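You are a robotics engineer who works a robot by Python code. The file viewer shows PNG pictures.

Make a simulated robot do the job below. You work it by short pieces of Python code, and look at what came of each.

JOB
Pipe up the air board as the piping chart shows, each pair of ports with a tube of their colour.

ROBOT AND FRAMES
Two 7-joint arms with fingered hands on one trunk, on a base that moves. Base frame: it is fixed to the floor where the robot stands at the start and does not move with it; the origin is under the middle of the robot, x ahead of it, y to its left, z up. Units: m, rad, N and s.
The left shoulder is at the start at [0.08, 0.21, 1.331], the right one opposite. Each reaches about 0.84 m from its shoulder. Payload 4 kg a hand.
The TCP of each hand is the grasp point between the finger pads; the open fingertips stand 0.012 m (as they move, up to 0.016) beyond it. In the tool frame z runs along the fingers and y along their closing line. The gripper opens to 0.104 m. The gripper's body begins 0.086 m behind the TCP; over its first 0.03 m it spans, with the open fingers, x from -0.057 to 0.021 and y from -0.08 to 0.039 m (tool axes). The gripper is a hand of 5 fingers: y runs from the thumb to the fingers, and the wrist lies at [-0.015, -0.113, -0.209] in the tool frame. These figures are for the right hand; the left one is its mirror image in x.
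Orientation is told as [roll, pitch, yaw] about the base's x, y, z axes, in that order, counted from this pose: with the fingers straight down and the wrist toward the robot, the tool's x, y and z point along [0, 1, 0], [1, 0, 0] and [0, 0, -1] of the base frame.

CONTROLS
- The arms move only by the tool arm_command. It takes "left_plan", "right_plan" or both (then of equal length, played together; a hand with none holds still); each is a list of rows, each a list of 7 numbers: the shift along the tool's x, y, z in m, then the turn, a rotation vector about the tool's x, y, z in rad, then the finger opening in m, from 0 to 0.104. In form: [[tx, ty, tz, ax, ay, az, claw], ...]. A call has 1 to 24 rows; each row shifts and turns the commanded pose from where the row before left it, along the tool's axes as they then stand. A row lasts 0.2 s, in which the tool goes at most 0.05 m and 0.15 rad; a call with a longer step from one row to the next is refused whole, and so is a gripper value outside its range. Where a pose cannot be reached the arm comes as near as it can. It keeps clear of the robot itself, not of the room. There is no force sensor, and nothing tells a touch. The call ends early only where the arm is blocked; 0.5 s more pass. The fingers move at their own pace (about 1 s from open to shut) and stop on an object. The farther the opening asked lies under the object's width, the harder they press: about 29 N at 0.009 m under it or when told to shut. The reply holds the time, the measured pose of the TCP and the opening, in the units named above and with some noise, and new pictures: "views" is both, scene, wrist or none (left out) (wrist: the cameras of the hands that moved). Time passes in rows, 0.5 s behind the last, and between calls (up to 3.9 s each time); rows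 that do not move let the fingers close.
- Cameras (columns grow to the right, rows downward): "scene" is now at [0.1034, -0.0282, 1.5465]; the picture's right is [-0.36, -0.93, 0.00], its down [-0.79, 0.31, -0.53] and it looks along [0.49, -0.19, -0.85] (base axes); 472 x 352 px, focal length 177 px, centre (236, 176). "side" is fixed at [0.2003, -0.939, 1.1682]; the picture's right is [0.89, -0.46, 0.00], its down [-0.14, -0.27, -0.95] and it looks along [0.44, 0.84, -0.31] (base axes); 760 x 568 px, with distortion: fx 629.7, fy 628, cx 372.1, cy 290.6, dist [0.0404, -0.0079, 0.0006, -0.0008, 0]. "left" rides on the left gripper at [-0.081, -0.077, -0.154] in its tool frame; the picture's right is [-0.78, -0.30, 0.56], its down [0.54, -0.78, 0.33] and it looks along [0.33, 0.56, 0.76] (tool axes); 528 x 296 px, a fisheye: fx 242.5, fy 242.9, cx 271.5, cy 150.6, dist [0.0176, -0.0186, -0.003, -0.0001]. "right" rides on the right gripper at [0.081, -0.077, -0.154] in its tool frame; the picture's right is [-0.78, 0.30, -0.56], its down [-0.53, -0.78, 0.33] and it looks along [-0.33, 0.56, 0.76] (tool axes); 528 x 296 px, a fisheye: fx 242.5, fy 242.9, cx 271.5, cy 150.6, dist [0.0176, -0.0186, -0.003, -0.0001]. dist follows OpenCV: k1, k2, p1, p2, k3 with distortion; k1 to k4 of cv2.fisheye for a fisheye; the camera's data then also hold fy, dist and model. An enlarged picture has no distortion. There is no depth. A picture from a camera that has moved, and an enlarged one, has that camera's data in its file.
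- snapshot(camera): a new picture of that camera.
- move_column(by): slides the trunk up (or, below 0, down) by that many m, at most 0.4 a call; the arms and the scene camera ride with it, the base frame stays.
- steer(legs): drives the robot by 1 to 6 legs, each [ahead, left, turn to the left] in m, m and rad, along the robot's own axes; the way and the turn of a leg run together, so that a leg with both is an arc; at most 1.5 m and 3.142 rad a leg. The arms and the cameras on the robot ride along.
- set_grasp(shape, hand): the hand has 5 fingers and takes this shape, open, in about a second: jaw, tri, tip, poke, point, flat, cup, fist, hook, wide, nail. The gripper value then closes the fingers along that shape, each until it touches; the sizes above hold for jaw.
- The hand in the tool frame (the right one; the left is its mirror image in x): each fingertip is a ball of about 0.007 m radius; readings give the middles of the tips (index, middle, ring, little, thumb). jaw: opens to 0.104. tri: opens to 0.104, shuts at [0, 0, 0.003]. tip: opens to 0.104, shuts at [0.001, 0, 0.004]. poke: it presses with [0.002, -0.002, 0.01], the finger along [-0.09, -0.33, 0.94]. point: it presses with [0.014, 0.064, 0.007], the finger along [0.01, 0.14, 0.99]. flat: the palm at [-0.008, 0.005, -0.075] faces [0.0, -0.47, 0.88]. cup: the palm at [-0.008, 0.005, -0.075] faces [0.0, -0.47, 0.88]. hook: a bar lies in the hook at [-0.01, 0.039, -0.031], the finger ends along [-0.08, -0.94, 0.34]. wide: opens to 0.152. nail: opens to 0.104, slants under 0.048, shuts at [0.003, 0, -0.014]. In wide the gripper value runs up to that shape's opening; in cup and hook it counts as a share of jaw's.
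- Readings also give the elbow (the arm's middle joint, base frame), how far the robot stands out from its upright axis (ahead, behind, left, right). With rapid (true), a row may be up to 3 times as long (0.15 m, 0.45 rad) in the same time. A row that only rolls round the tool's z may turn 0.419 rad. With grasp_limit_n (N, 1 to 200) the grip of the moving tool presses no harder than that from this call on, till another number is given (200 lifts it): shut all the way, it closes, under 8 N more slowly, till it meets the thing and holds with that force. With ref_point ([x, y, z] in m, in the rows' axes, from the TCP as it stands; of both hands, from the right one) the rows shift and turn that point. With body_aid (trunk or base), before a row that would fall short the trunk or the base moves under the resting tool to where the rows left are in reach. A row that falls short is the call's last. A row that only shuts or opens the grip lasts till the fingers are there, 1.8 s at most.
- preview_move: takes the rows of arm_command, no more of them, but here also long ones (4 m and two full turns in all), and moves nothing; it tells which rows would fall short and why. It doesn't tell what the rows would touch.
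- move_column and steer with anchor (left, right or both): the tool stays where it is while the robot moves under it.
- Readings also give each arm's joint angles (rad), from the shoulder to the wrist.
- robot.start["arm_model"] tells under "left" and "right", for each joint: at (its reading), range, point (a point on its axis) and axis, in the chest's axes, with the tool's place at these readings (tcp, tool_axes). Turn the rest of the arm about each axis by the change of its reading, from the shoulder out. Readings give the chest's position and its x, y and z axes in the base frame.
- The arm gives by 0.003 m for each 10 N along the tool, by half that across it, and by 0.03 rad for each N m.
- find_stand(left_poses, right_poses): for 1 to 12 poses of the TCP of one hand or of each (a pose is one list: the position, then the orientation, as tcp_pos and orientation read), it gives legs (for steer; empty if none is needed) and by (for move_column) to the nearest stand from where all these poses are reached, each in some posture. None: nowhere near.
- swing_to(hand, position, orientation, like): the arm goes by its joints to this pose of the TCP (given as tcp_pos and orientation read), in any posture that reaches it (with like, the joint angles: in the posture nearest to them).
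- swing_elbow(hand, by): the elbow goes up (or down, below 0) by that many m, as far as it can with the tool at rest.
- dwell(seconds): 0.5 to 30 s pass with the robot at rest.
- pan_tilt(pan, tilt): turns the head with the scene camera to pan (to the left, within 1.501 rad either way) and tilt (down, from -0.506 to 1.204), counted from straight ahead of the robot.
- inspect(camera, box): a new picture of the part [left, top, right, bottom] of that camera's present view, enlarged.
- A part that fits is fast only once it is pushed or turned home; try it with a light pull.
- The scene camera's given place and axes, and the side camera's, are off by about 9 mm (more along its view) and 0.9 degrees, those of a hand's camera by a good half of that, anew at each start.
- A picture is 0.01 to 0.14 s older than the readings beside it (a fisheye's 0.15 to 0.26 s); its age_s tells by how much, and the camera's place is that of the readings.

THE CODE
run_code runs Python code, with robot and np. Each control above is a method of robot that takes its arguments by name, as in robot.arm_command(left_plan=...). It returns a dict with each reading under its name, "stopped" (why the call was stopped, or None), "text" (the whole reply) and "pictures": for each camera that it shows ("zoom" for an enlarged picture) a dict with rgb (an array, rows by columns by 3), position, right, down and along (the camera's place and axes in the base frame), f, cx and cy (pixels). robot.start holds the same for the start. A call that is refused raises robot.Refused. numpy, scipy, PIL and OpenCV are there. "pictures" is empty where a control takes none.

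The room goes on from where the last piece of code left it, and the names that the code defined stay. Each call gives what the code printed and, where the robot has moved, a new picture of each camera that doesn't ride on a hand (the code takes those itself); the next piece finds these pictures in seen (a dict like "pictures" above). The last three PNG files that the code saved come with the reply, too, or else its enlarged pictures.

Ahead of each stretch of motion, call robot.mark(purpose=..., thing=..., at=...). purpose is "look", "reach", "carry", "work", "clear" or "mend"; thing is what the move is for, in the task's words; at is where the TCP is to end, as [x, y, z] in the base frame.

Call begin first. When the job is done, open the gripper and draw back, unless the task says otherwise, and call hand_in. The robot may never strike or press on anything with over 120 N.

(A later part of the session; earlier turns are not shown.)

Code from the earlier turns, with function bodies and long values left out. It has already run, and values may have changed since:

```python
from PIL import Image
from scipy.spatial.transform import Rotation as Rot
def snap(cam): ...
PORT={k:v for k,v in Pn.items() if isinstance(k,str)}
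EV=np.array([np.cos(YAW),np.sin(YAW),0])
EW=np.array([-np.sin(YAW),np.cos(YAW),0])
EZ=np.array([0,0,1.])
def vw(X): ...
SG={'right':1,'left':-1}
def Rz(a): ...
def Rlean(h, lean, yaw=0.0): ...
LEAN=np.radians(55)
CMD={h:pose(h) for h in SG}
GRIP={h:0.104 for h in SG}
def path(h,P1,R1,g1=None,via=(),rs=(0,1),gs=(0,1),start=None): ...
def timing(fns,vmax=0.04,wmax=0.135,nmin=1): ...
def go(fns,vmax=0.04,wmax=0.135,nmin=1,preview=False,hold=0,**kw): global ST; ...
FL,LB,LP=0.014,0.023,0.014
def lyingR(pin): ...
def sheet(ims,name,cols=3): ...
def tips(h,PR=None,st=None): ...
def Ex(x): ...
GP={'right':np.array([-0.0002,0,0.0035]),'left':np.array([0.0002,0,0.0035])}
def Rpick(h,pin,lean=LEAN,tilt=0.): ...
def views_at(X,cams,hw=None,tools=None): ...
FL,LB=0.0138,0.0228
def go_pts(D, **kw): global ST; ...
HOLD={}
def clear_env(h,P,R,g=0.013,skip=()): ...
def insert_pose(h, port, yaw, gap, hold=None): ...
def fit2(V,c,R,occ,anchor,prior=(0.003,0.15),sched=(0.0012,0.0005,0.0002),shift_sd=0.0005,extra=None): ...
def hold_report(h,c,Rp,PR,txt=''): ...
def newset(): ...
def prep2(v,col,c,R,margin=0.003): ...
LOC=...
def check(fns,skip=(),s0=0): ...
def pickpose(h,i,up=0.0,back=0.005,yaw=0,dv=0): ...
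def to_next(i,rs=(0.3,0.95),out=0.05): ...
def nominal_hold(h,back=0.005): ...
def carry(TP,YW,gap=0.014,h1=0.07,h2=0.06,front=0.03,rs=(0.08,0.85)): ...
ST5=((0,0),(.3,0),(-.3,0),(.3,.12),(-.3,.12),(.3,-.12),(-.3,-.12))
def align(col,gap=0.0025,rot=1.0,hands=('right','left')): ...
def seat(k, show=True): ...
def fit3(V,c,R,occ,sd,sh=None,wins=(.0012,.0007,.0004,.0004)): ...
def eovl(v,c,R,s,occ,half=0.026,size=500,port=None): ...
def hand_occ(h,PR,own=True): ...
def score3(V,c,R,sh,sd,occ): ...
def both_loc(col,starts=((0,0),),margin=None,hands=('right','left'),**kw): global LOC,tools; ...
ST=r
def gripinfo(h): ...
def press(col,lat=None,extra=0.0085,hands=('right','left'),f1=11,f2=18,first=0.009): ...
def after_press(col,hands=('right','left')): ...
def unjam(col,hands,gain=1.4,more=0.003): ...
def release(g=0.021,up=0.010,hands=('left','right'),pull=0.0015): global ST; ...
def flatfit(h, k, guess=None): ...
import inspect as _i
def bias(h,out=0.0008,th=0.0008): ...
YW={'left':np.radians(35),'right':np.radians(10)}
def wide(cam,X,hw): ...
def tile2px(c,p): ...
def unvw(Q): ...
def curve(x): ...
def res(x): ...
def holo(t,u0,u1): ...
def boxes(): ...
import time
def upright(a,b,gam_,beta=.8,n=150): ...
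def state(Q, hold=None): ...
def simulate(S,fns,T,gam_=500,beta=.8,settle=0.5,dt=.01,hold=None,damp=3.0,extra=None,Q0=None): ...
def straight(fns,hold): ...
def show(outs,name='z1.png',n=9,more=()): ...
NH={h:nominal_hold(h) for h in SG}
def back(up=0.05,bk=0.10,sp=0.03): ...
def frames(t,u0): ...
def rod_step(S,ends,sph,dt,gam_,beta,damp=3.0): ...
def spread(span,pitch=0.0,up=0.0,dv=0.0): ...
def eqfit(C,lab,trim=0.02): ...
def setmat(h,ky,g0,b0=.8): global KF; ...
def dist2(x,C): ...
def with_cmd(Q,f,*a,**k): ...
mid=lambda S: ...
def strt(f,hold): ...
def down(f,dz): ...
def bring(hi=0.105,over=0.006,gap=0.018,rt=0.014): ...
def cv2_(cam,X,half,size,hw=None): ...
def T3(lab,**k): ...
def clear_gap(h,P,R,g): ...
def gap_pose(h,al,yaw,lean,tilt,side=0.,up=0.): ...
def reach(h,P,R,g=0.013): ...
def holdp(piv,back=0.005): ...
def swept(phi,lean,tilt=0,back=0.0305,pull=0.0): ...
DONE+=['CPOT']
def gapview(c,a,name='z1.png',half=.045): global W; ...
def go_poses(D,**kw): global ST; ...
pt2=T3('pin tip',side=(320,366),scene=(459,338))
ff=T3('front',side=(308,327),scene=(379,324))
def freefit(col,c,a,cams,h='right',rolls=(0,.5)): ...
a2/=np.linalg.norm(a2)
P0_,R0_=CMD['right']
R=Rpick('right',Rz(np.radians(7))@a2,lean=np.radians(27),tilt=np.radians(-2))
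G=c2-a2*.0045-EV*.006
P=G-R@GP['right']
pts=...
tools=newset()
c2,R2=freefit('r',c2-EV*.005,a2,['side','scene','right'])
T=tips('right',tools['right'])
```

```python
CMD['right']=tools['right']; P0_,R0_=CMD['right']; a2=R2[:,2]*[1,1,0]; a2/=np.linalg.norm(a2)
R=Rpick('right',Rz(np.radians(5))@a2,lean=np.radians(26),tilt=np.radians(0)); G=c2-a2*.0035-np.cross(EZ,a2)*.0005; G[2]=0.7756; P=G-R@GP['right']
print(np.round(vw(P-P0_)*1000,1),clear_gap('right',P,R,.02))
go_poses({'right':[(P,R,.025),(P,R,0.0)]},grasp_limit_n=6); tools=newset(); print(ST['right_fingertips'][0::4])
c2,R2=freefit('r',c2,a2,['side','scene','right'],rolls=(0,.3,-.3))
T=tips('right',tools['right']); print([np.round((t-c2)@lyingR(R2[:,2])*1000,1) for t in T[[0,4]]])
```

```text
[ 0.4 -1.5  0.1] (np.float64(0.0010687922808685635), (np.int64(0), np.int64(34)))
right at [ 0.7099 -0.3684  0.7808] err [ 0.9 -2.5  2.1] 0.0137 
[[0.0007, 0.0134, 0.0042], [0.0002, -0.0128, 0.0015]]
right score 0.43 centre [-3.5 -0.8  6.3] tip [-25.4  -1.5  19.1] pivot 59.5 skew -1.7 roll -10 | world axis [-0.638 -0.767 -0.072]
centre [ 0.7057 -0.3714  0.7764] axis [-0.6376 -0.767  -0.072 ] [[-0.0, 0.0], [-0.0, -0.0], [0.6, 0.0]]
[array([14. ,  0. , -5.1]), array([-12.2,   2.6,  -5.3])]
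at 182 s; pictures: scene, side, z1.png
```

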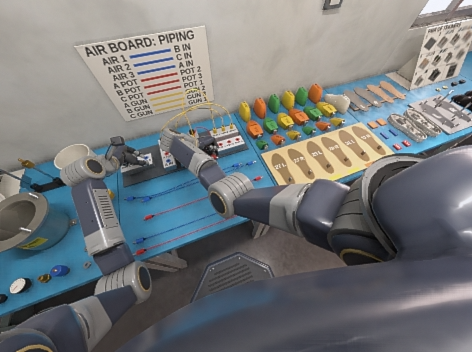

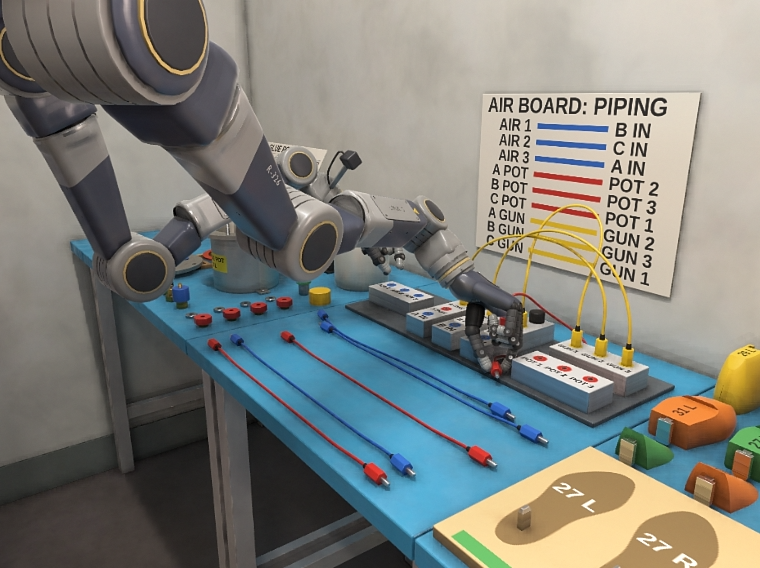

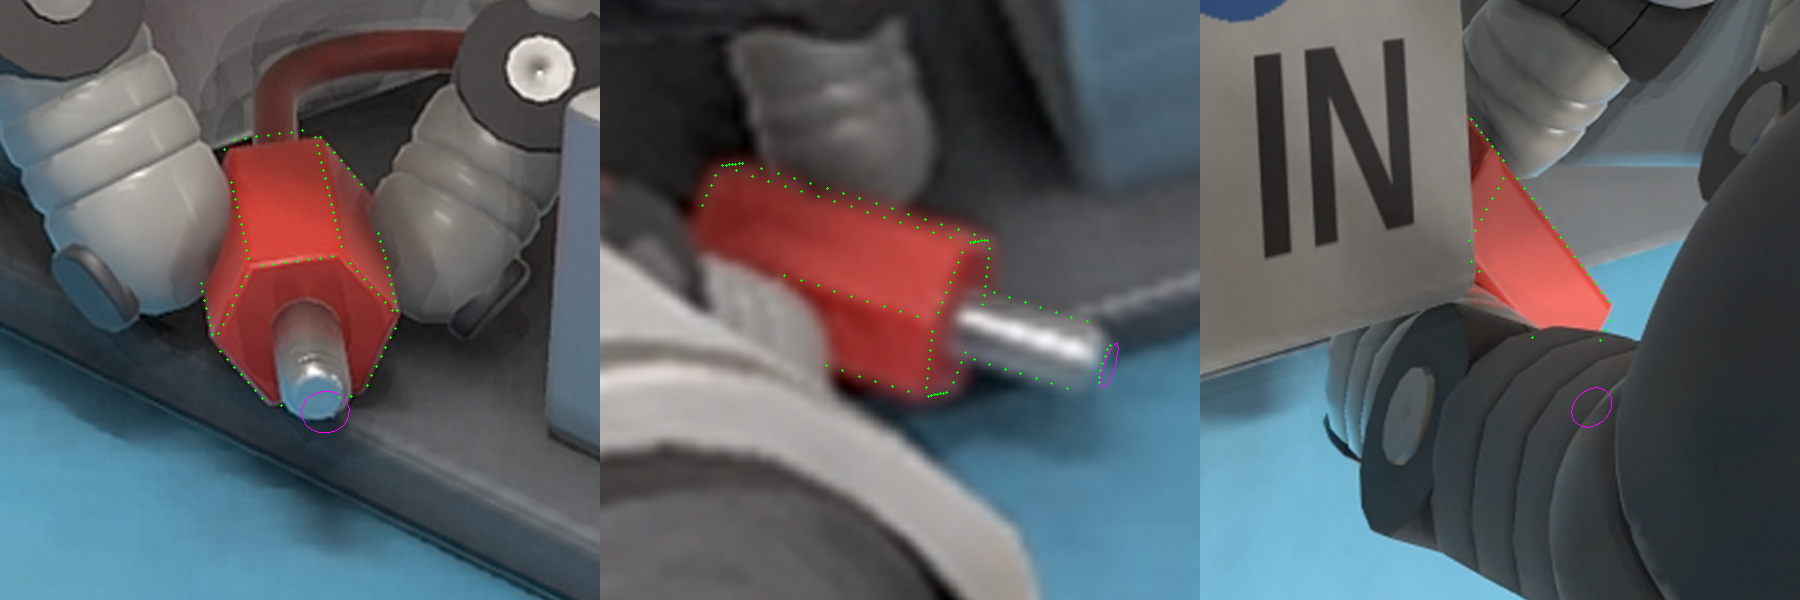

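```python
CMD['right']=tools['right']; P0_,R0_=CMD['right']; GRIP['right']=0.0
HOLD['right']=holdp(np.radians(62),0.005); YW['right']=np.radians(88)
P,R=insert_pose('right','POT1',YW['right'],0.014)
fn={'right':path('right',P,R,via=[P0_+EZ*0.06-EV*0.008,P0_+EZ*0.10-EW*0.02-EV*0.01,P+EZ*0.04],rs=(0.15,0.92))}
check(fn,s0=.1); go(fn,preview=True); print([round(clear_gap('right',*fn['right'](s)[:2],.013)[0]*1000,1) for s in np.linspace(0,1,21)])
for y in(80,85,90,95): Q=insert_pose('right','POT1',np.radians(y),-0.013); print(y,clear_env('right',*Q))
```

```text
hands apart 0.061 s=0.17 {'right': "0.0084 POT s=0.12 / 0.0583 (1, 'R') s=1.00", 'left': '0.0644 AIR s=0.10 / 0.1070 arch1 s=0.10'}
15 rows: every row is in reach
right fingertips at the last pose, as now bent (base frame): [[0.798, -0.322, 0.842], [0.743, -0.316, 0.861], [0.727, -0.314, 0.849], [0.717, -0.315, 0.843], [0.792, -0.298, 0.842]]
[np.float64(0.3), np.float64(6.4), np.float64(10.4), np.float64(11.7), np.float64(16.9), np.float64(23.7), np.float64(30.8), np.float64(37.6), np.float64(43.8), np.float64(49.4), np.float64(52.7), np.float64(55.2), np.float64(57.1), np.float64(58.2), np.float64(58.5), np.float64(58.0), np.float64(56.4), np.float64(53.2), np.float64(43.1), np.float64(34.9), np.float64(27.8)]
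80 (np.float64(0.0015015002522920928), 'POT')
85 (np.float64(0.0036168545640064536), 'POT')
90 (np.float64(0.005645366537096573), 'POT')
95 (np.float64(0.007453878051534505), 'POT')
at 182 s; pictures: scene, side
```

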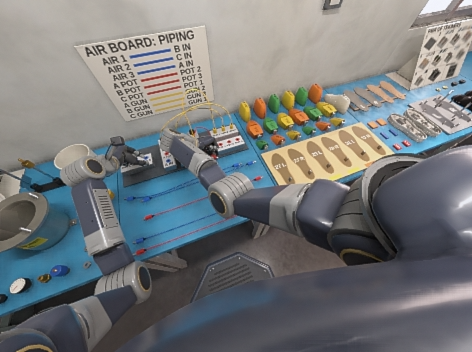

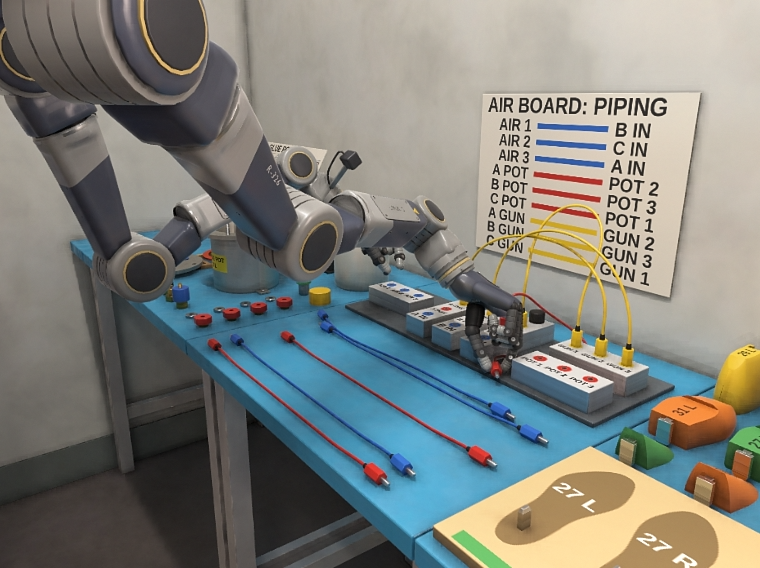

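```python
YW['right']=np.radians(92); P,R=insert_pose('right','POT1',YW['right'],0.014)
fn={'right':path('right',P,R,via=[P0_+EZ*0.06-EV*0.008,P0_+EZ*0.10-EW*0.02-EV*0.01,P+EZ*0.04],rs=(0.15,0.92))}
robot.mark(purpose="carry",thing="red plug to POT 1",at=[float(q) for q in P])
go(fn,hold=1); print(ST['right_fingertips'][0::4]); both_loc('r',ST5,hands=('right',)); gripinfo('right')
l=snap('left')['rgb']; r_=snap('right')['rgb']
Image.fromarray(np.vstack([l,r_])).resize((1056,1184),Image.BICUBIC).save('z3.png')
```

```text
right 17 rows; at [ 0.7394 -0.4191  0.8422] err mm [-2.1 -0.7 -4.1] rot [ 0.005  0.009 -0.   ] open 0.0131 q [-0.726, 0.408, 0.433, 1.143, -1.321, -1.089, 2.681]
[[0.0007, 0.0134, 0.0042], [-0.0001, -0.0128, 0.0027]]
right score 0.75 centre [-2.1 -0.5  5.7] tip [-25.1  -1.7  16.5] pivot 64.7 skew -2.8 roll -9 | world axis [-0.053  0.055 -0.997]
   POT1 tip offset mm [-2.  -0.  12.9] ['right', 'left', 'scene'] [[0.3, 0.4], [-0.4, -0.2], [0.1, 0.0]]
right pinch 14.6 mm above the front face, outward of axis 1.0 axis at pinch over port [-0.5 -1.6 41.4]
at 186 s; pictures: scene, side, z1.png, z3.png
```

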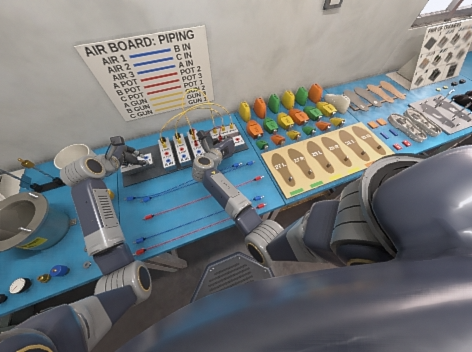

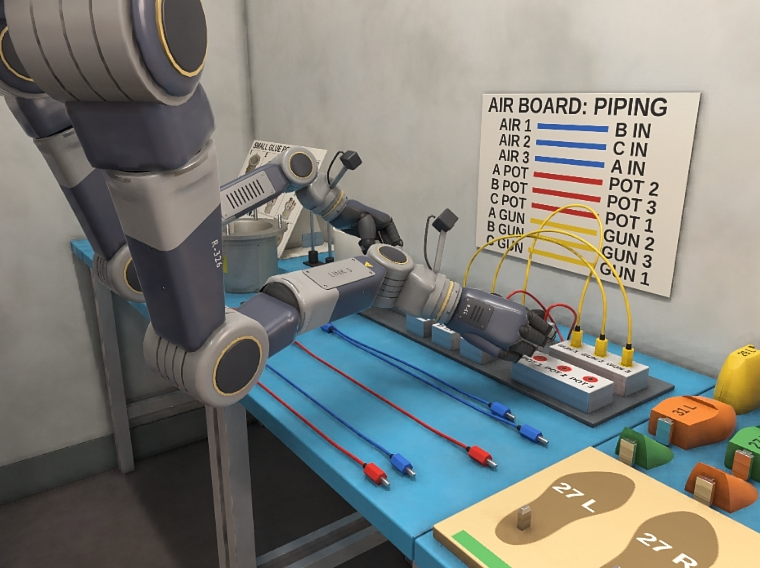

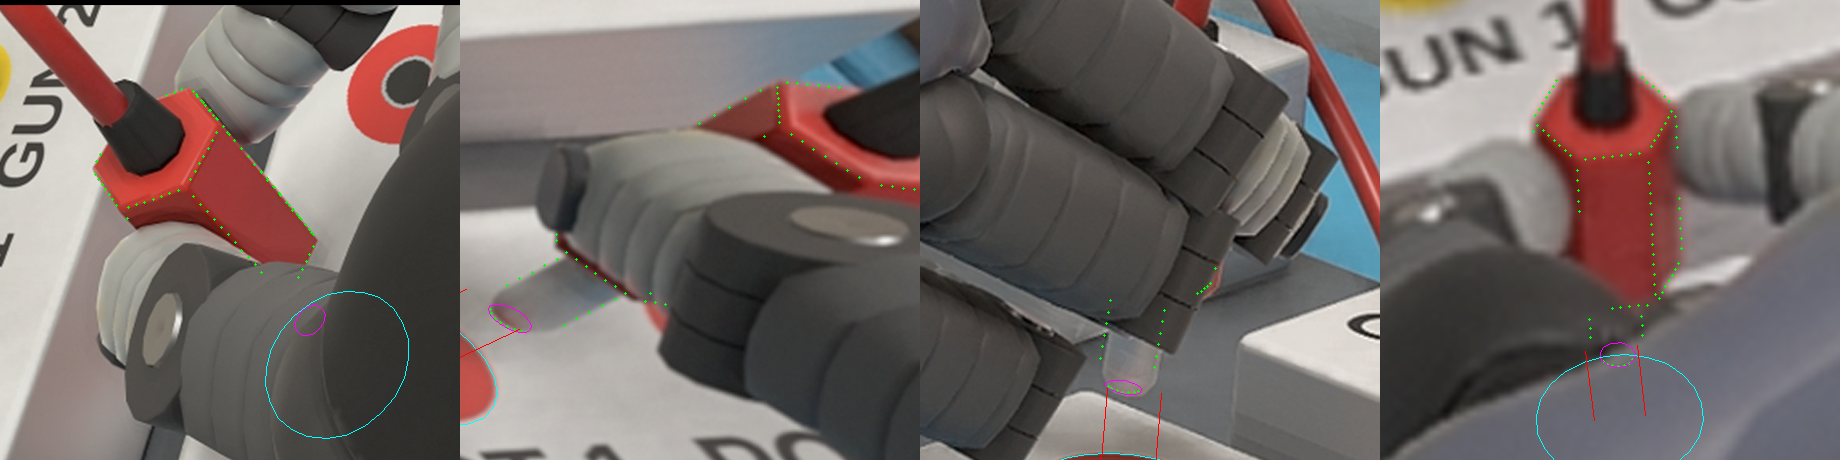

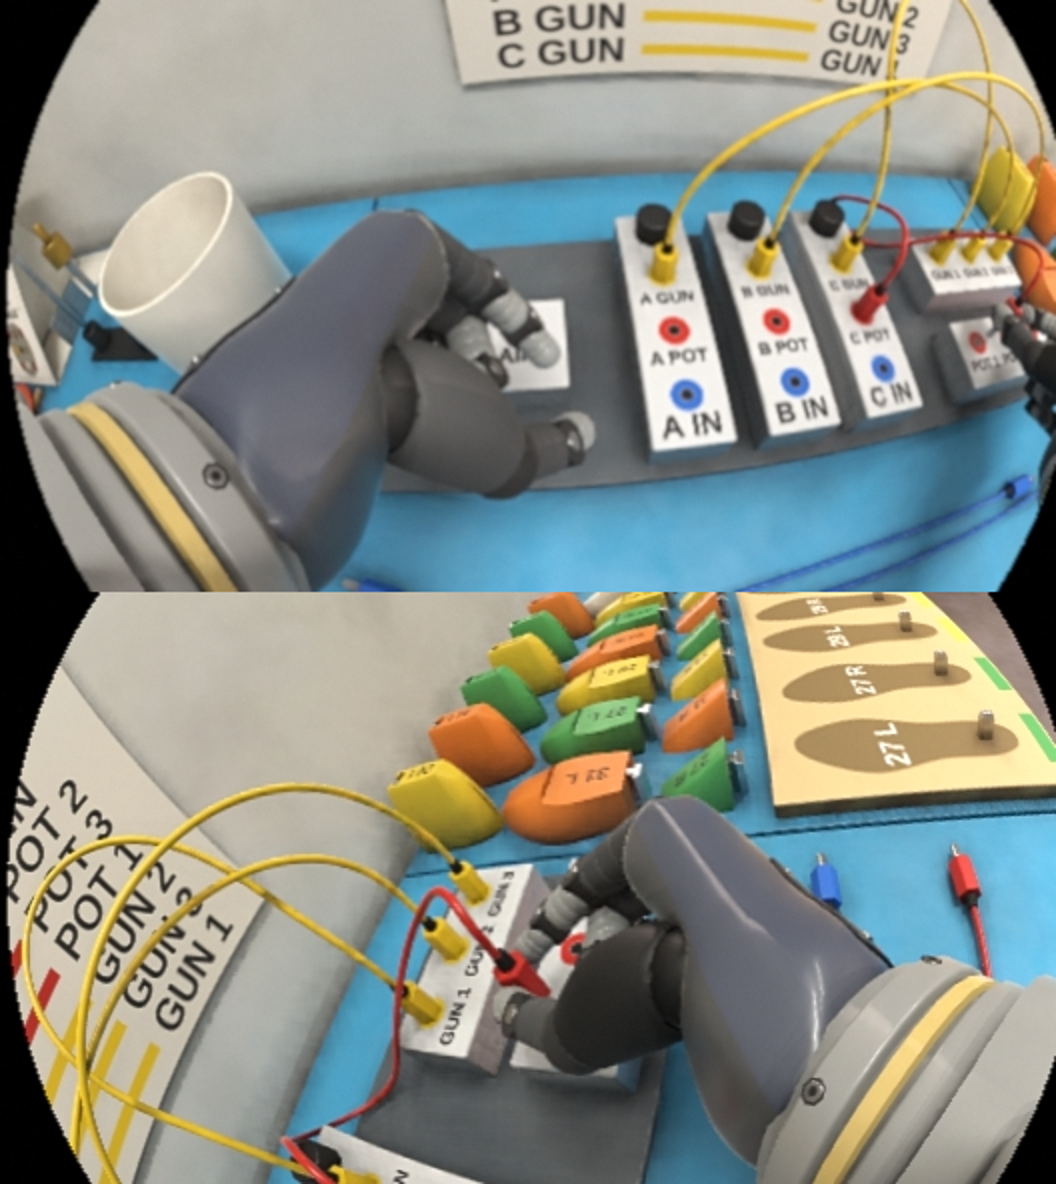

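```python
robot.mark(purpose="carry",thing="red plug over POT 1",at=[float(q) for q in PORT['POT1']+EZ*0.034])
align('r',hands=('right',),rot=0.8); gripinfo('right')
```

```text
hands apart 0.164 s=0.00 {'right': "0.0153 POT s=1.00 / 0.0422 (1, 'R') s=1.00", 'left': '0.0644 AIR s=0.00 / 0.1070 arch1 s=0.00'}
right 3 rows; at [ 0.7399 -0.4193  0.833 ] err mm [-0.7 -0.3  0.6] rot [ 0.005 -0.004 -0.003] open 0.0131 q [-0.712, 0.405, 0.403, 1.063, -1.422, -1.084, 2.806]
right score 0.74 centre [-1.9  0.1  6.8] tip [-24.7  -1.4  17.9] pivot 64.2 skew -3.4 roll -10 | world axis [ 0.004  0.023 -1.   ]
   POT1 tip offset mm [ 1.3 -0.7  3.4] ['right', 'left', 'scene'] [[0.8, 0.8], [-0.4, -0.8], [0.1, 0.1]]
right pinch 14.9 mm above the front face, outward of axis 2.1 axis at pinch over port [ 1.2 -1.3 32.2]
at 187 s; pictures: scene, side, z1.png
```

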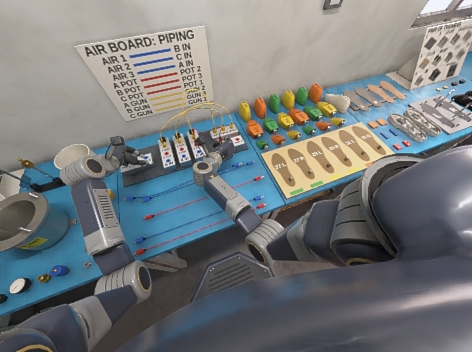

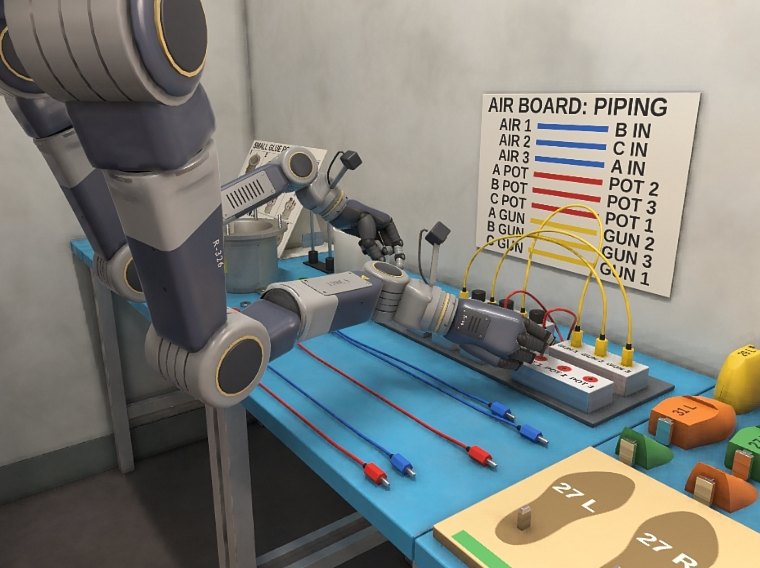

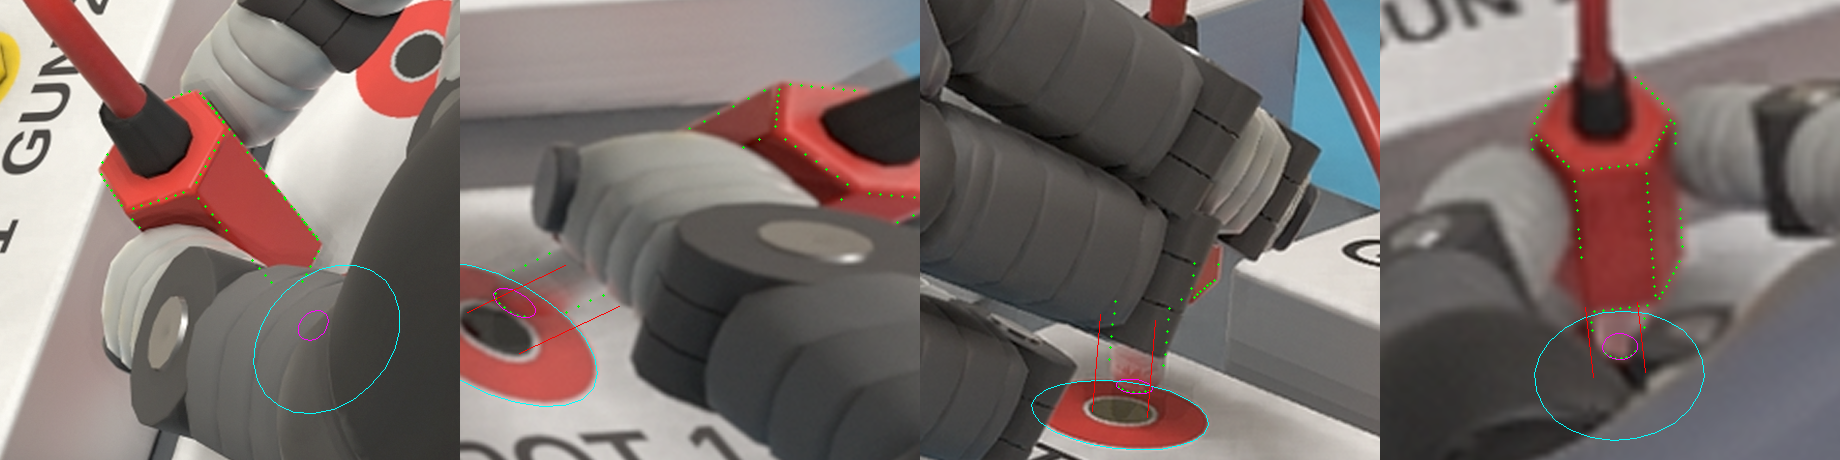

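```python
def dip(col,depth=0.003,hands=('right','left')):
    D={}
    for h in hands:
        CMD[h]=tools[h]; off=LOC[h][3]; P=tools[h][0]-off*[1,1,0]
        D[h]=[P-EZ*max(0,off[2]-0.002),P-EZ*(off[2]+0.0),P-EZ*(off[2]+depth)]
    r=go_pts(D); print(r['left_fingertips'][0::4],r['right_fingertips'][0::4])
    both_loc(col,hands=hands,starts=((0,0),(.2,0),(-.2,0)))
    for h in hands: gripinfo(h)
robot.mark(purpose="work",thing="push the red plug into POT 1",at=[float(q) for q in PORT['POT1']+EZ*0.02])
dip('r',0.0035,hands=('right',))
```

```text
right at [ 0.7384 -0.4173  0.8261] err mm [-0.7  1.4 -0.6] rot [ 0.    -0.001  0.001] open 0.0132 
[[-0.0008, 0.0178, 0.0039], [-0.0005, -0.0187, 0.0031]] [[0.0007, 0.0134, 0.0042], [-0.0001, -0.0128, 0.0027]]
right score 0.79 centre [-1.2 -0.2  4.8] tip [-23.6  -0.8  16.8] pivot 61.9 skew -1.3 roll -10 | world axis [ 0.042 -0.015 -0.999]
   POT1 tip offset mm [-0.3  0.7 -2.4] ['right', 'left', 'scene'] [[0.1, 1.0], [-0.0, -0.2], [0.0, 0.0]]
right pinch 13.4 mm above the front face, outward of axis 0.5 axis at pinch over port [-1.4  1.1 24.9]
at 188 s; pictures: scene, side, z1.png
```

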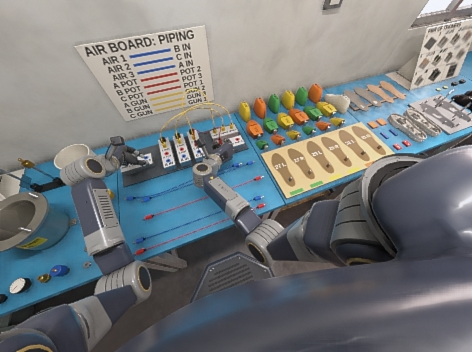

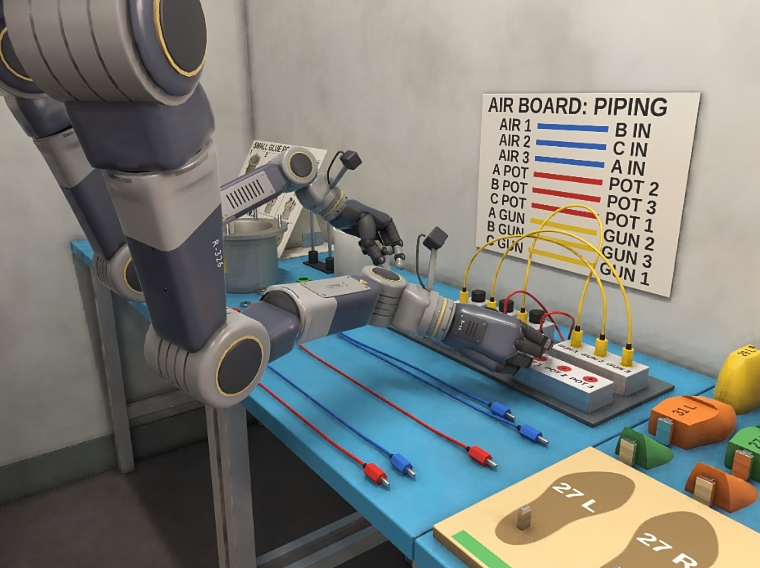

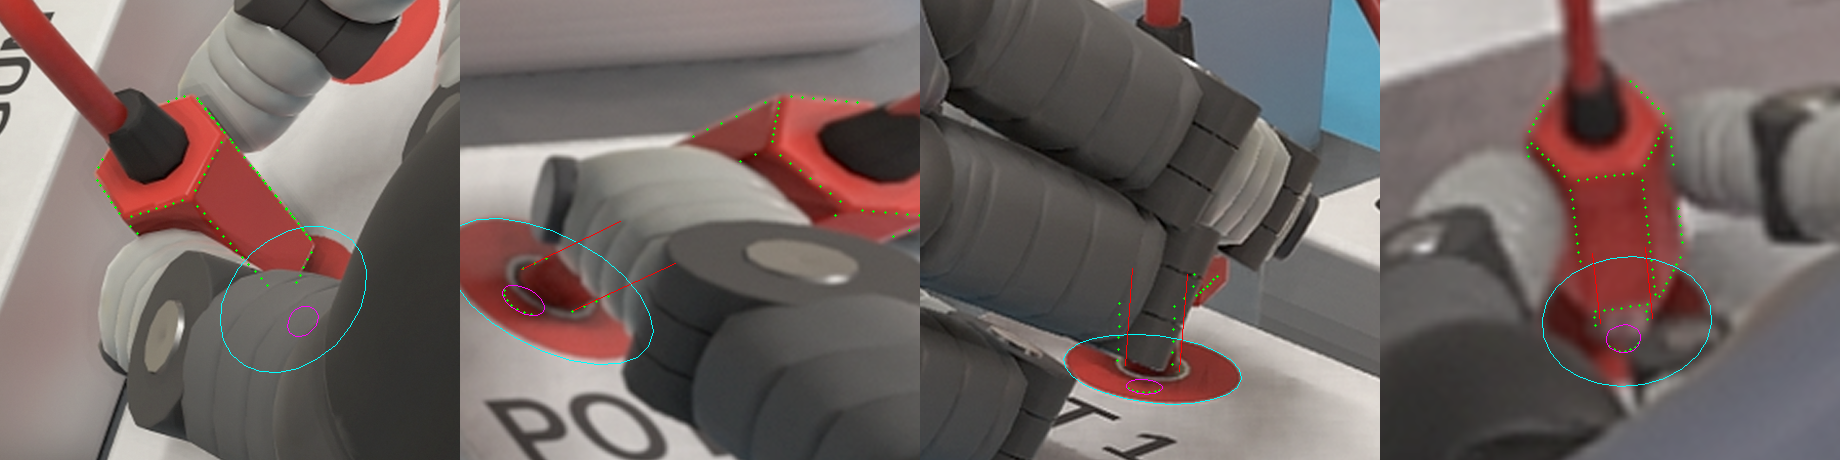

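```python
P=CMD['right'][0]+unvw([.0007,-.0007,0])
r=go_pts({'right':[P-EZ*.002,P-EZ*.005]}); print(r['right_fingertips'][0::4])
both_loc('r',hands=('right',),starts=((0,0),(.2,0),(-.2,0))); gripinfo('right')
```

```text
right at [ 0.7401 -0.4173  0.8213] err mm [ 0.3  2.1 -0.4] rot [ 0.    -0.001  0.001] open 0.0116 
[[0.0007, 0.0134, 0.0042], [0.0021, -0.0132, 0.0031]]
right score 0.74 centre [ 2.  -0.2  4.7] tip [-21.4  -0.5  14.7] pivot 66.7 skew -0.9 roll -12 | world axis [-0.042 -0.021 -0.999]
   POT1 tip offset mm [-0.3  0.3 -3.7] ['right', 'left', 'scene'] [[0.5, 0.7], [0.1, -0.7], [0.0, 0.1]]
right pinch 11.3 mm above the front face, outward of axis 1.2 axis at pinch over port [ 0.8  0.9 21.6]
at 189 s; pictures: scene, side, z1.png
```

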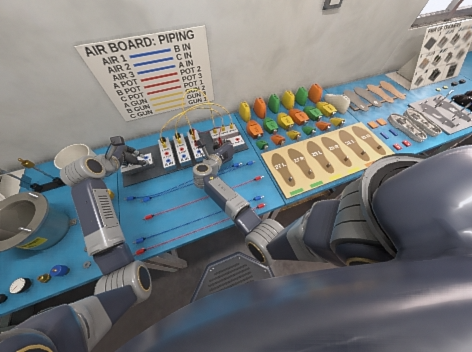

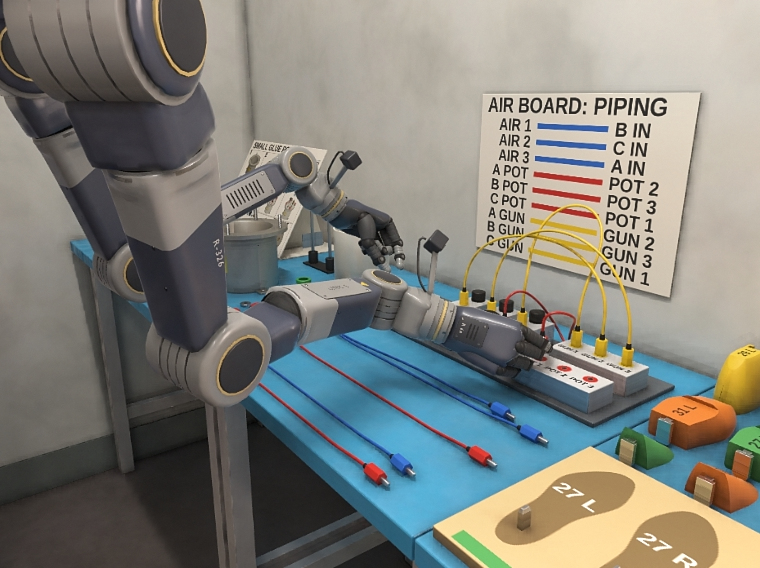

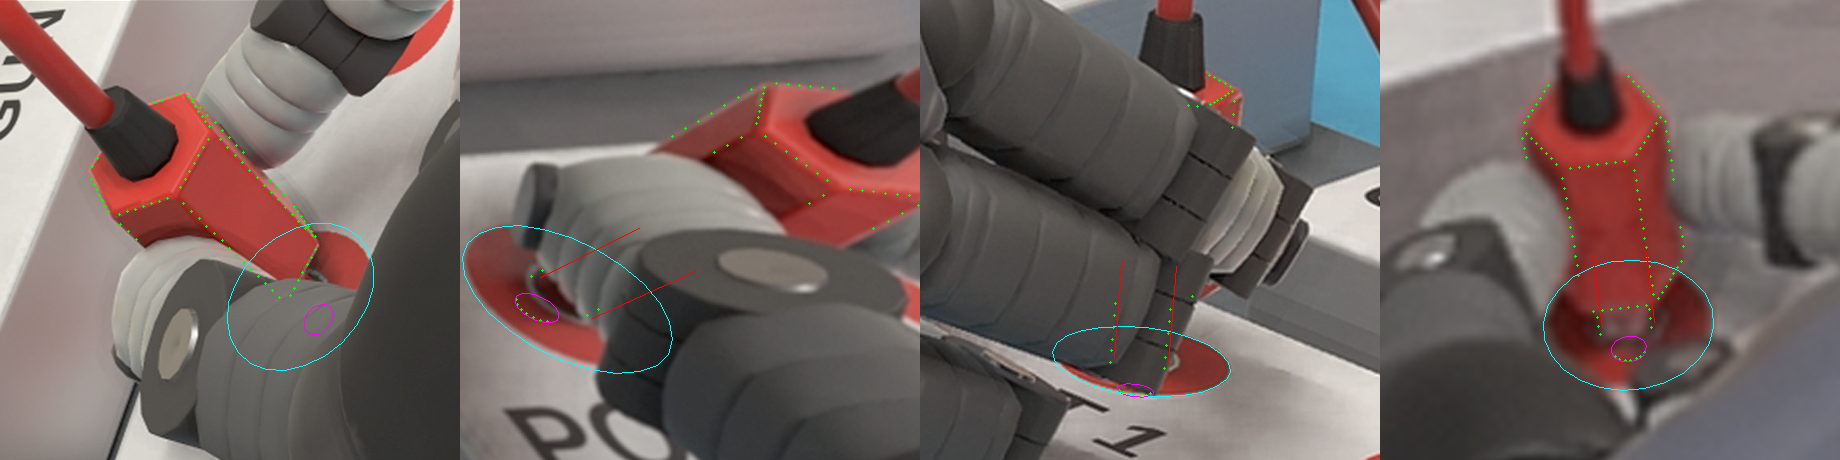

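```python
P=CMD['right'][0]+unvw([-.001,-.0009,0])
r=go_pts({'right':[P-EZ*.001,P-EZ*.005,P-EZ*.009]},grasp_limit_n=11); print(r['right_fingertips'][0::4])
both_loc('r',hands=('right',),starts=((0,0),(.25,0),(-.25,0)),nopin=True); gripinfo('right'); print(clear_env('right',*tools['right']))
```

```text
right at [ 0.7383 -0.4172  0.8163] err mm [-0.5  3.1  3.6] rot [ 0.001 -0.006 -0.001] open 0.0113 
[[0.0009, 0.0118, 0.0022], [0.0028, -0.0114, 0.0032]]
right score 0.72 centre [2.6 0.2 4.5] tip [-20.3  -0.6  15.5] pivot 64.5 skew -1.7 roll -20 | world axis [ 0.002 -0.007 -1.   ]
   POT1 tip offset mm [-0.4  0.  -8.5] ['right', 'left', 'scene'] [[-0.1, 0.6], [0.4, -0.6], [-0.0, 0.1]]
right pinch 11.5 mm above the front face, outward of axis 2.0 axis at pinch over port [-0.4  0.2 17. ]
(np.float64(0.006589408128801939), 'POT')
at 190 s; pictures: scene, side, z1.png
```

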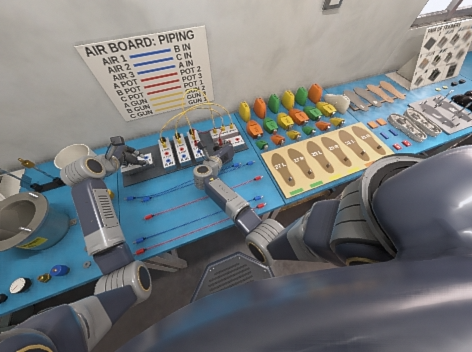

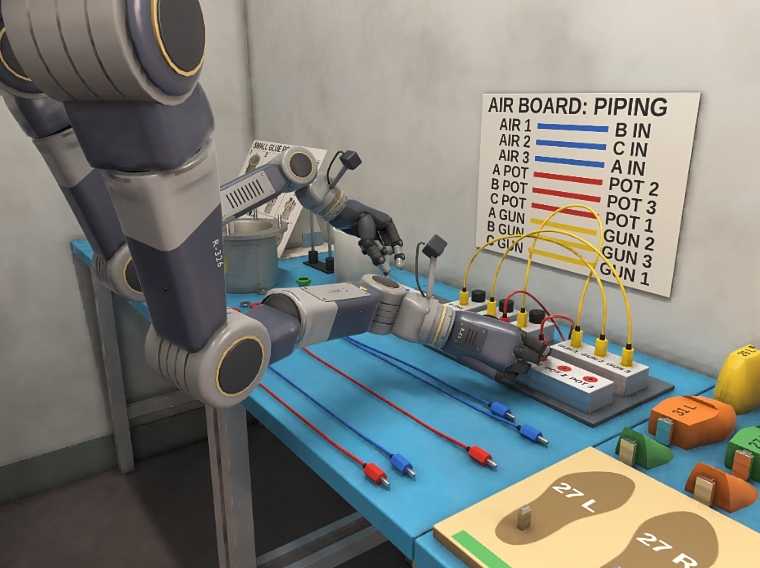

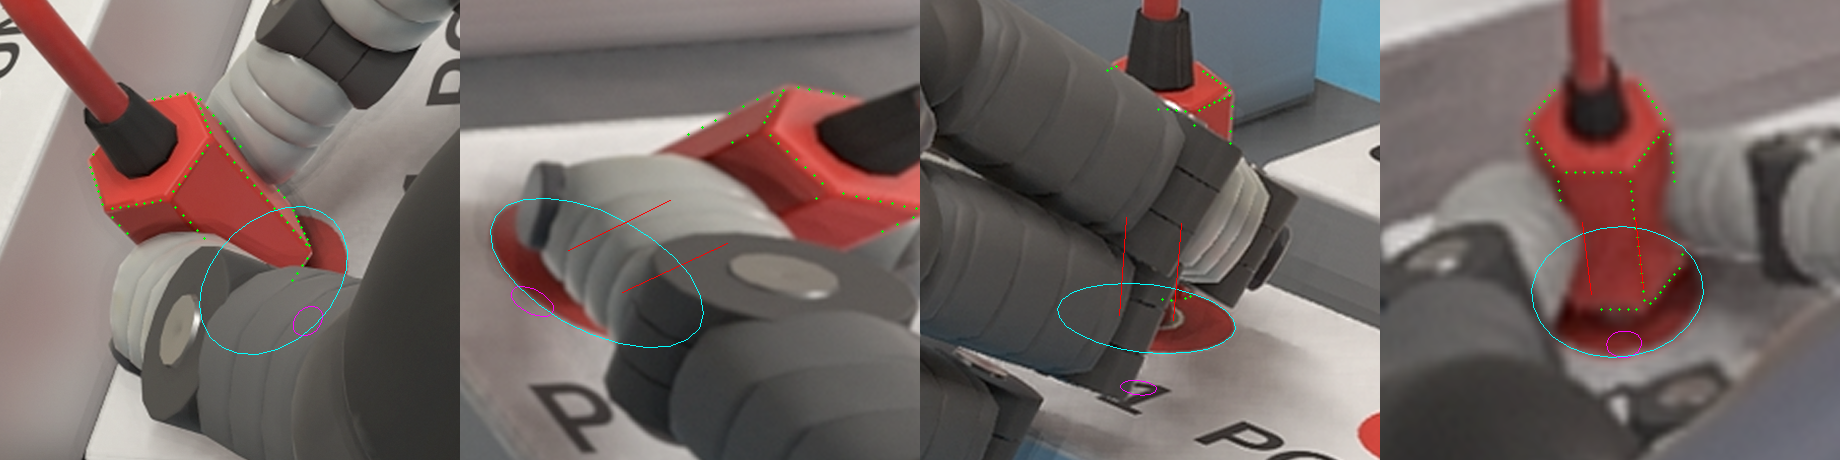

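```python
P=CMD['right'][0]
r=go_pts({'right':[P-EZ*.003,P-EZ*.0065,P-EZ*.009]},grasp_limit_n=17); print(r['right_fingertips'][0::4])
after_press('r',('right',)); gripinfo('right'); print(clear_env('right',*tools['right']))
```

```text
right at [ 0.7377 -0.4189  0.8093] err mm [-1.1  1.4  5.6] rot [ 0.002 -0.012  0.001] open 0.0103 
[[0.0021, 0.0114, 0.0037], [0.0041, -0.0109, 0.0025]]
right tips over port [array([ -1.9, -11.4,  10.2]), array([-1.3, 10.9, 11.7])]
right score 0.57 centre [ 5.  -0.2  3.9] tip [-18.   -1.9  14.4] pivot 65.4 skew -3.8 roll -21 | world axis [-0.006  0.029 -1.   ]
   POT1 tip offset mm [ -0.2   1.  -13. ] ['right', 'left', 'side', 'scene'] [[0.5, -0.2], [0.2, -0.3], [0.1, -0.0], [-0.1, 0.2]]
right pinch 10.0 mm above the front face, outward of axis 1.5 axis at pinch over port [-0.1  0.3 11. ]
(np.float64(-0.0003859620548060036), 'POT')
at 191 s; pictures: scene, side, z1.png
```

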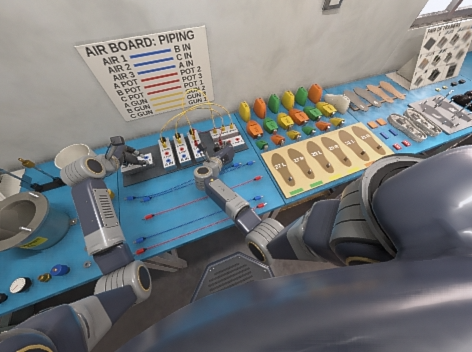

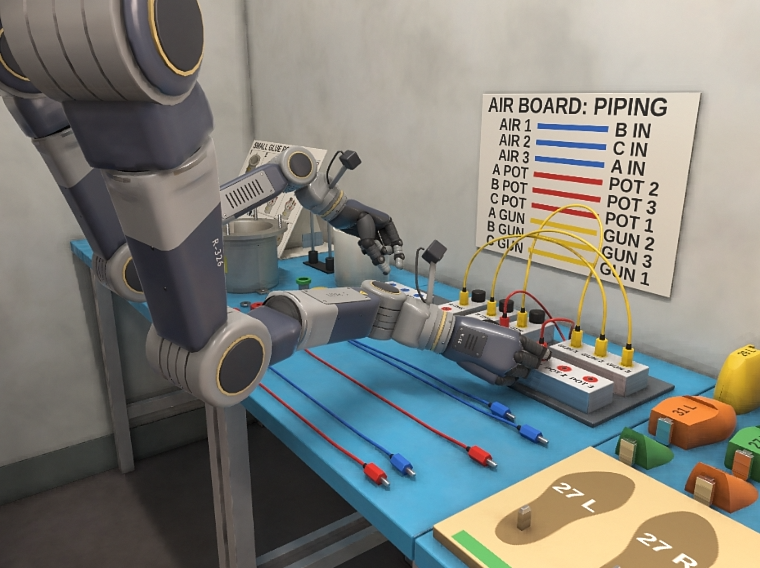

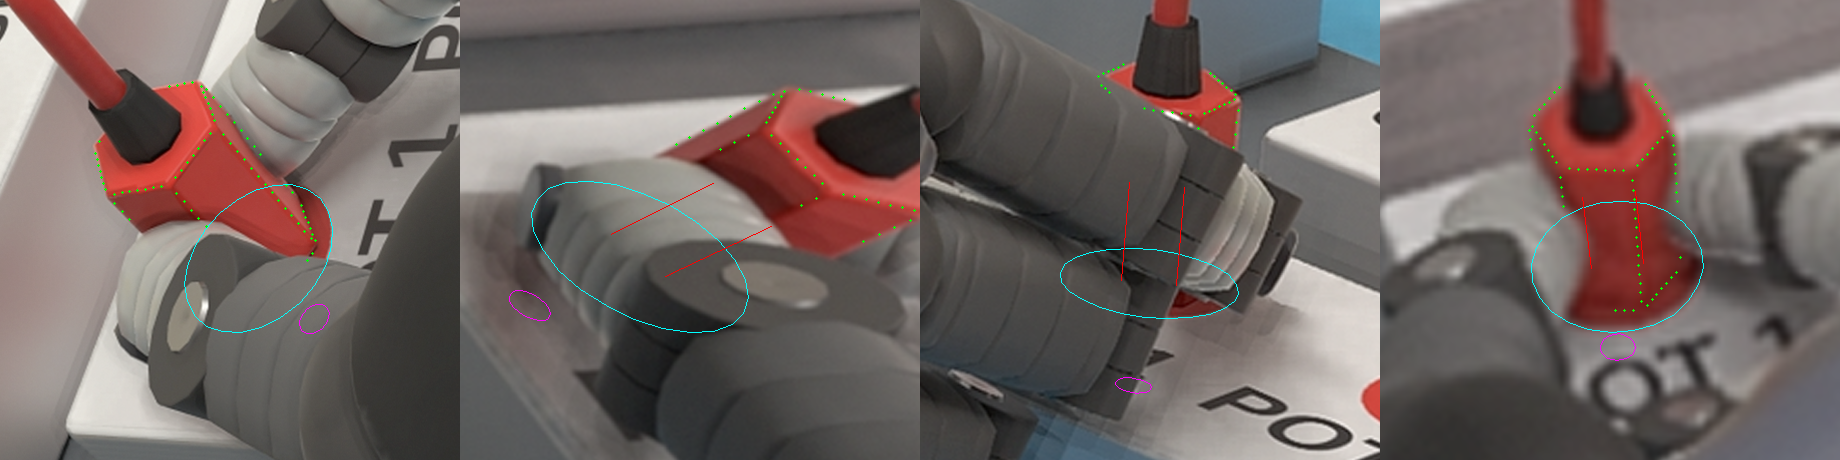

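```python
robot.mark(purpose="clear",thing="red plug in POT 1",at=[float(q) for q in PORT['POT1']+EZ*0.03])
release(hands=('right',),g=0.024); DONE+=['POT1']
sm=lambda s,a,b:(lambda t:t*t*(3-2*t))(np.clip((s-a)/(b-a),0,1))
ln=lambda s,a,b:np.clip((s-a)/(b-a),0,1)
def carry2(TP,YW,gap=0.014,sT=0.6,SP=(.417,.413,.400,.378,.345,.305),start=None,hi=0.10,front=0.03,yaws=(0.35,0.92)):
    Q0=start or dict(CMD); H={h:nominal_hold(h) for h in SG}; Q1={h:insert_pose(h,TP[h],YW[h],gap,H[h]) for h in SG}
    bo={h:H[h][0]-H[h][1][:,2]*(LB/2+.008) for h in SG}; B0={h:Q0[h][0]+Q0[h][1]@bo[h] for h in SG}; B1={h:Q1[h][0]+Q1[h][1]@bo[h] for h in SG}
    m0,m1=sum(B0.values())/2,sum(B1.values())/2; d0,d1=B0['left']-B0['right'],B1['left']-B1['right']; s0,s1=np.linalg.norm(d0),np.linalg.norm(d1)
    th=np.linspace(0,sT,len(SP)); sp=np.maximum(np.array(SP)+s0-SP[0],s1+0.012); sp[0]=s0
    from scipy.interpolate import PchipInterpolator as PI
    span=PI(np.r_[th,(sT+1)/2+.05,1],np.r_[sp,s1+(sp[-1]-s1)*.2,s1]); dm=m1-m0
    zf=PI([0,.1,.2,.35,.55,.72,.88,1],[0,.019,.039,.068,dm[2]+.028,dm[2]+.036,dm[2]+.022,dm[2]]); vf=PI([0,.12,.3,.55,.78,.92,1],[0,.01,.15,.52,.87,.985,1]); wf=PI([0,.15,.4,.7,.9,1],[0,.02,.3,.82,.98,1])
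    fn={}
    for h in SG:
        y=Q0[h][1][:,1]; y0=-SG[h]*np.arctan2(y@EW,y@EV); Ra=lambda s,h=h,y0=y0:Rlean(h,-LEAN+np.pi/2*ln(s,0,sT),y0+(YW[h]-y0)*ln(s,*yaws))
        e0=Rot.from_matrix(Ra(0).T@Q0[h][1]).as_rotvec(); e1=Rot.from_matrix(Ra(1).T@Q1[h][1]).as_rotvec()
        def f(s,h=h,Ra=Ra,e0=e0,e1=e1):
            R=Ra(s)@Ex(e0*(1-s)+e1*s); u=d0/s0+(d1/s1-d0/s0)*sm(s,.4,.95); u/=np.linalg.norm(u)
            B=m0+EV*(dm@EV)*vf(s)+EW*(dm@EW)*wf(s)+EZ*zf(s)-SG[h]*u*span(s)/2
            return B-R@bo[h],R,0.0
        fn[h]=f
    return fn
ENS=[(.5,12,700),(.5,20,1400),(.3,22,1200),(.4,15,900),(.3,12,1200)]
Q4={h:pickpose(h,4) for h in SG}; TP4={'left':'APOT','right':'POT2'}; YW4={'left':np.radians(30),'right':np.radians(20)}
fa=with_cmd(Q4,carry,TP4,YW4,rs=(0.0,0.72)); fb2=carry2(TP4,YW4,start=Q4); print(len(timing(fa)),len(timing(fb2))); t0=time.time()
for key in ENS:
    g_,be=setmat(*key); print(key,[mid(simulate(strt(f,NH),f,None,g_,be,hold=NH,dt=.02,damp=4)[0]).tolist() for f in(fa,fb2)],round(time.time()-t0))
```

```text
right 0.0247 [array([ -5.1, -18.6,  18.8]), array([-5.2, 20. , 16.9])] 
15 17
(0.5, 12, 700) [[18.0, -2.0, 124.0], [5.0, -0.0, 123.0]] 7
(0.5, 20, 1400) [[101.0, -11.0, 43.0], [-95.0, 11.0, 59.0]] 12
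(0.3, 22, 1200) [[84.0, -9.0, 81.0], [-2.0, 0.0, 121.0]] 18
(0.4, 15, 900) [[52.0, -5.0, 112.0], [17.0, -2.0, 122.0]] 24
(0.3, 12, 1200) [[72.0, -6.0, -57.0], [74.0, -5.0, -57.0]] 32
at 193 s; pictures: scene, side
```

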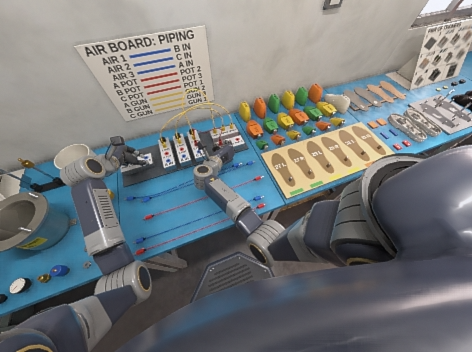

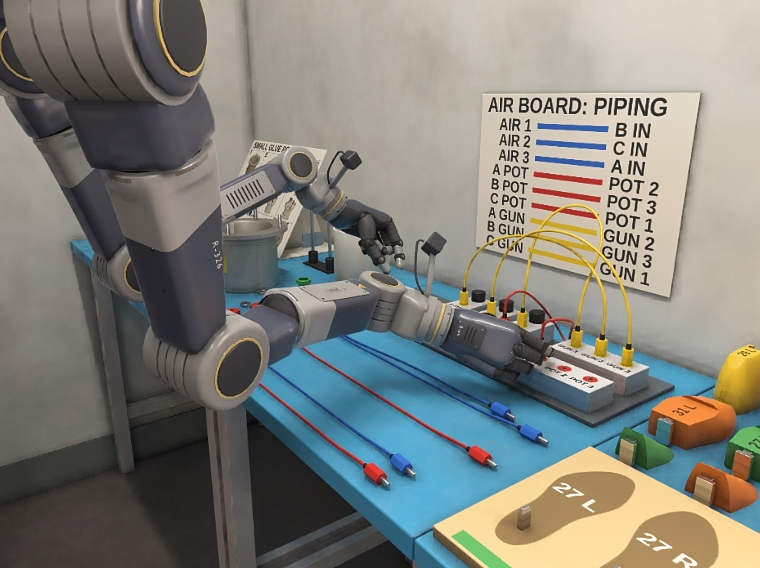

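```python
src=_i.getsource(carry2).replace("yaws=(0.35,0.92)):","yaws=(0.35,0.92),ZL=(.019,.039,.068),VF=(.01,.15,.52)):").replace("[0,.019,.039,.068,dm[2]+.028","[0,*ZL,dm[2]+.028").replace("[0,.01,.15,.52,.87","[0,*VF,.87"); exec(src)
t0=time.time()
for nm,kw in(('low',dict(ZL=(.012,.024,.045),VF=(0,.06,.42))),('long',dict(SP=(.417,.415,.407,.392,.365,.325))),('low+long',dict(SP=(.417,.415,.407,.392,.365,.325),ZL=(.012,.024,.045),VF=(0,.06,.42)))):
    f=carry2(TP4,YW4,start=Q4,**kw); o=[]
    for key in ENS[1:]:
        g_,be=setmat(*key); o.append(mid(simulate(strt(f,NH),f,None,g_,be,hold=NH,dt=.02,damp=4)[0]).tolist())
    print(nm,o,round(time.time()-t0))
```

```text
low [[-95.0, 11.0, 59.0], [5.0, -1.0, 121.0], [19.0, -2.0, 122.0], [30.0, -0.0, -57.0]] 13
long [[-94.0, 10.0, 59.0], [-5.0, 1.0, 120.0], [-0.0, 0.0, 122.0], [80.0, -6.0, -55.0]] 26
low+long [[-94.0, 10.0, 60.0], [1.0, -0.0, 120.0], [-2.0, 0.0, 121.0], [79.0, -6.0, -57.0]] 39
at 193 s; pictures: none, as the robot has not moved
```

```python
CK=dict(SP=(.417,.414,.404,.386,.356,.316),ZL=(.014,.029,.052),VF=(0,.08,.45))
fn=to_next(4); P,R=pickpose('left',4,up=0.022); P0_=CMD['left'][0]
fn['left']=path('left',P,R,0.023,via=[P0_-EV*0.08+EZ*0.02,P+EZ*0.09],rs=(0.05,0.92))
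P,R=pickpose('right',4,up=0.022); P0_=CMD['right'][0]
fn['right']=path('right',P,R,0.026,via=[P0_-EV*0.04+EZ*0.05,P0_-EV*0.10+EZ*0.08-EW*0.05,P+EZ*0.10],rs=(0.1,0.95))
check(fn,skip=[(4,'L'),(4,'R')]); go(fn,preview=True)
```

```text
hands apart 0.005 s=0.95 {'right': "0.0033 POT1 s=0.00 / 0.0290 (1, 'R') s=0.00", 'left': "0.0279 table s=1.00 / 0.0448 (2, 'L') s=1.00"}
21 rows: every row is in reach
left fingertips at the last pose, as now bent (base frame): [[0.551, 0.018, 0.789], [0.535, -0.022, 0.825], [0.531, -0.02, 0.843], [0.53, -0.019, 0.856], [0.515, 0.012, 0.789]]
right fingertips at the last pose, as now bent (base frame): [[0.616, -0.424, 0.788], [0.589, -0.39, 0.826], [0.585, -0.394, 0.843], [0.584, -0.395, 0.857], [0.577, -0.43, 0.79]]
at 193 s; pictures: scene, side
```

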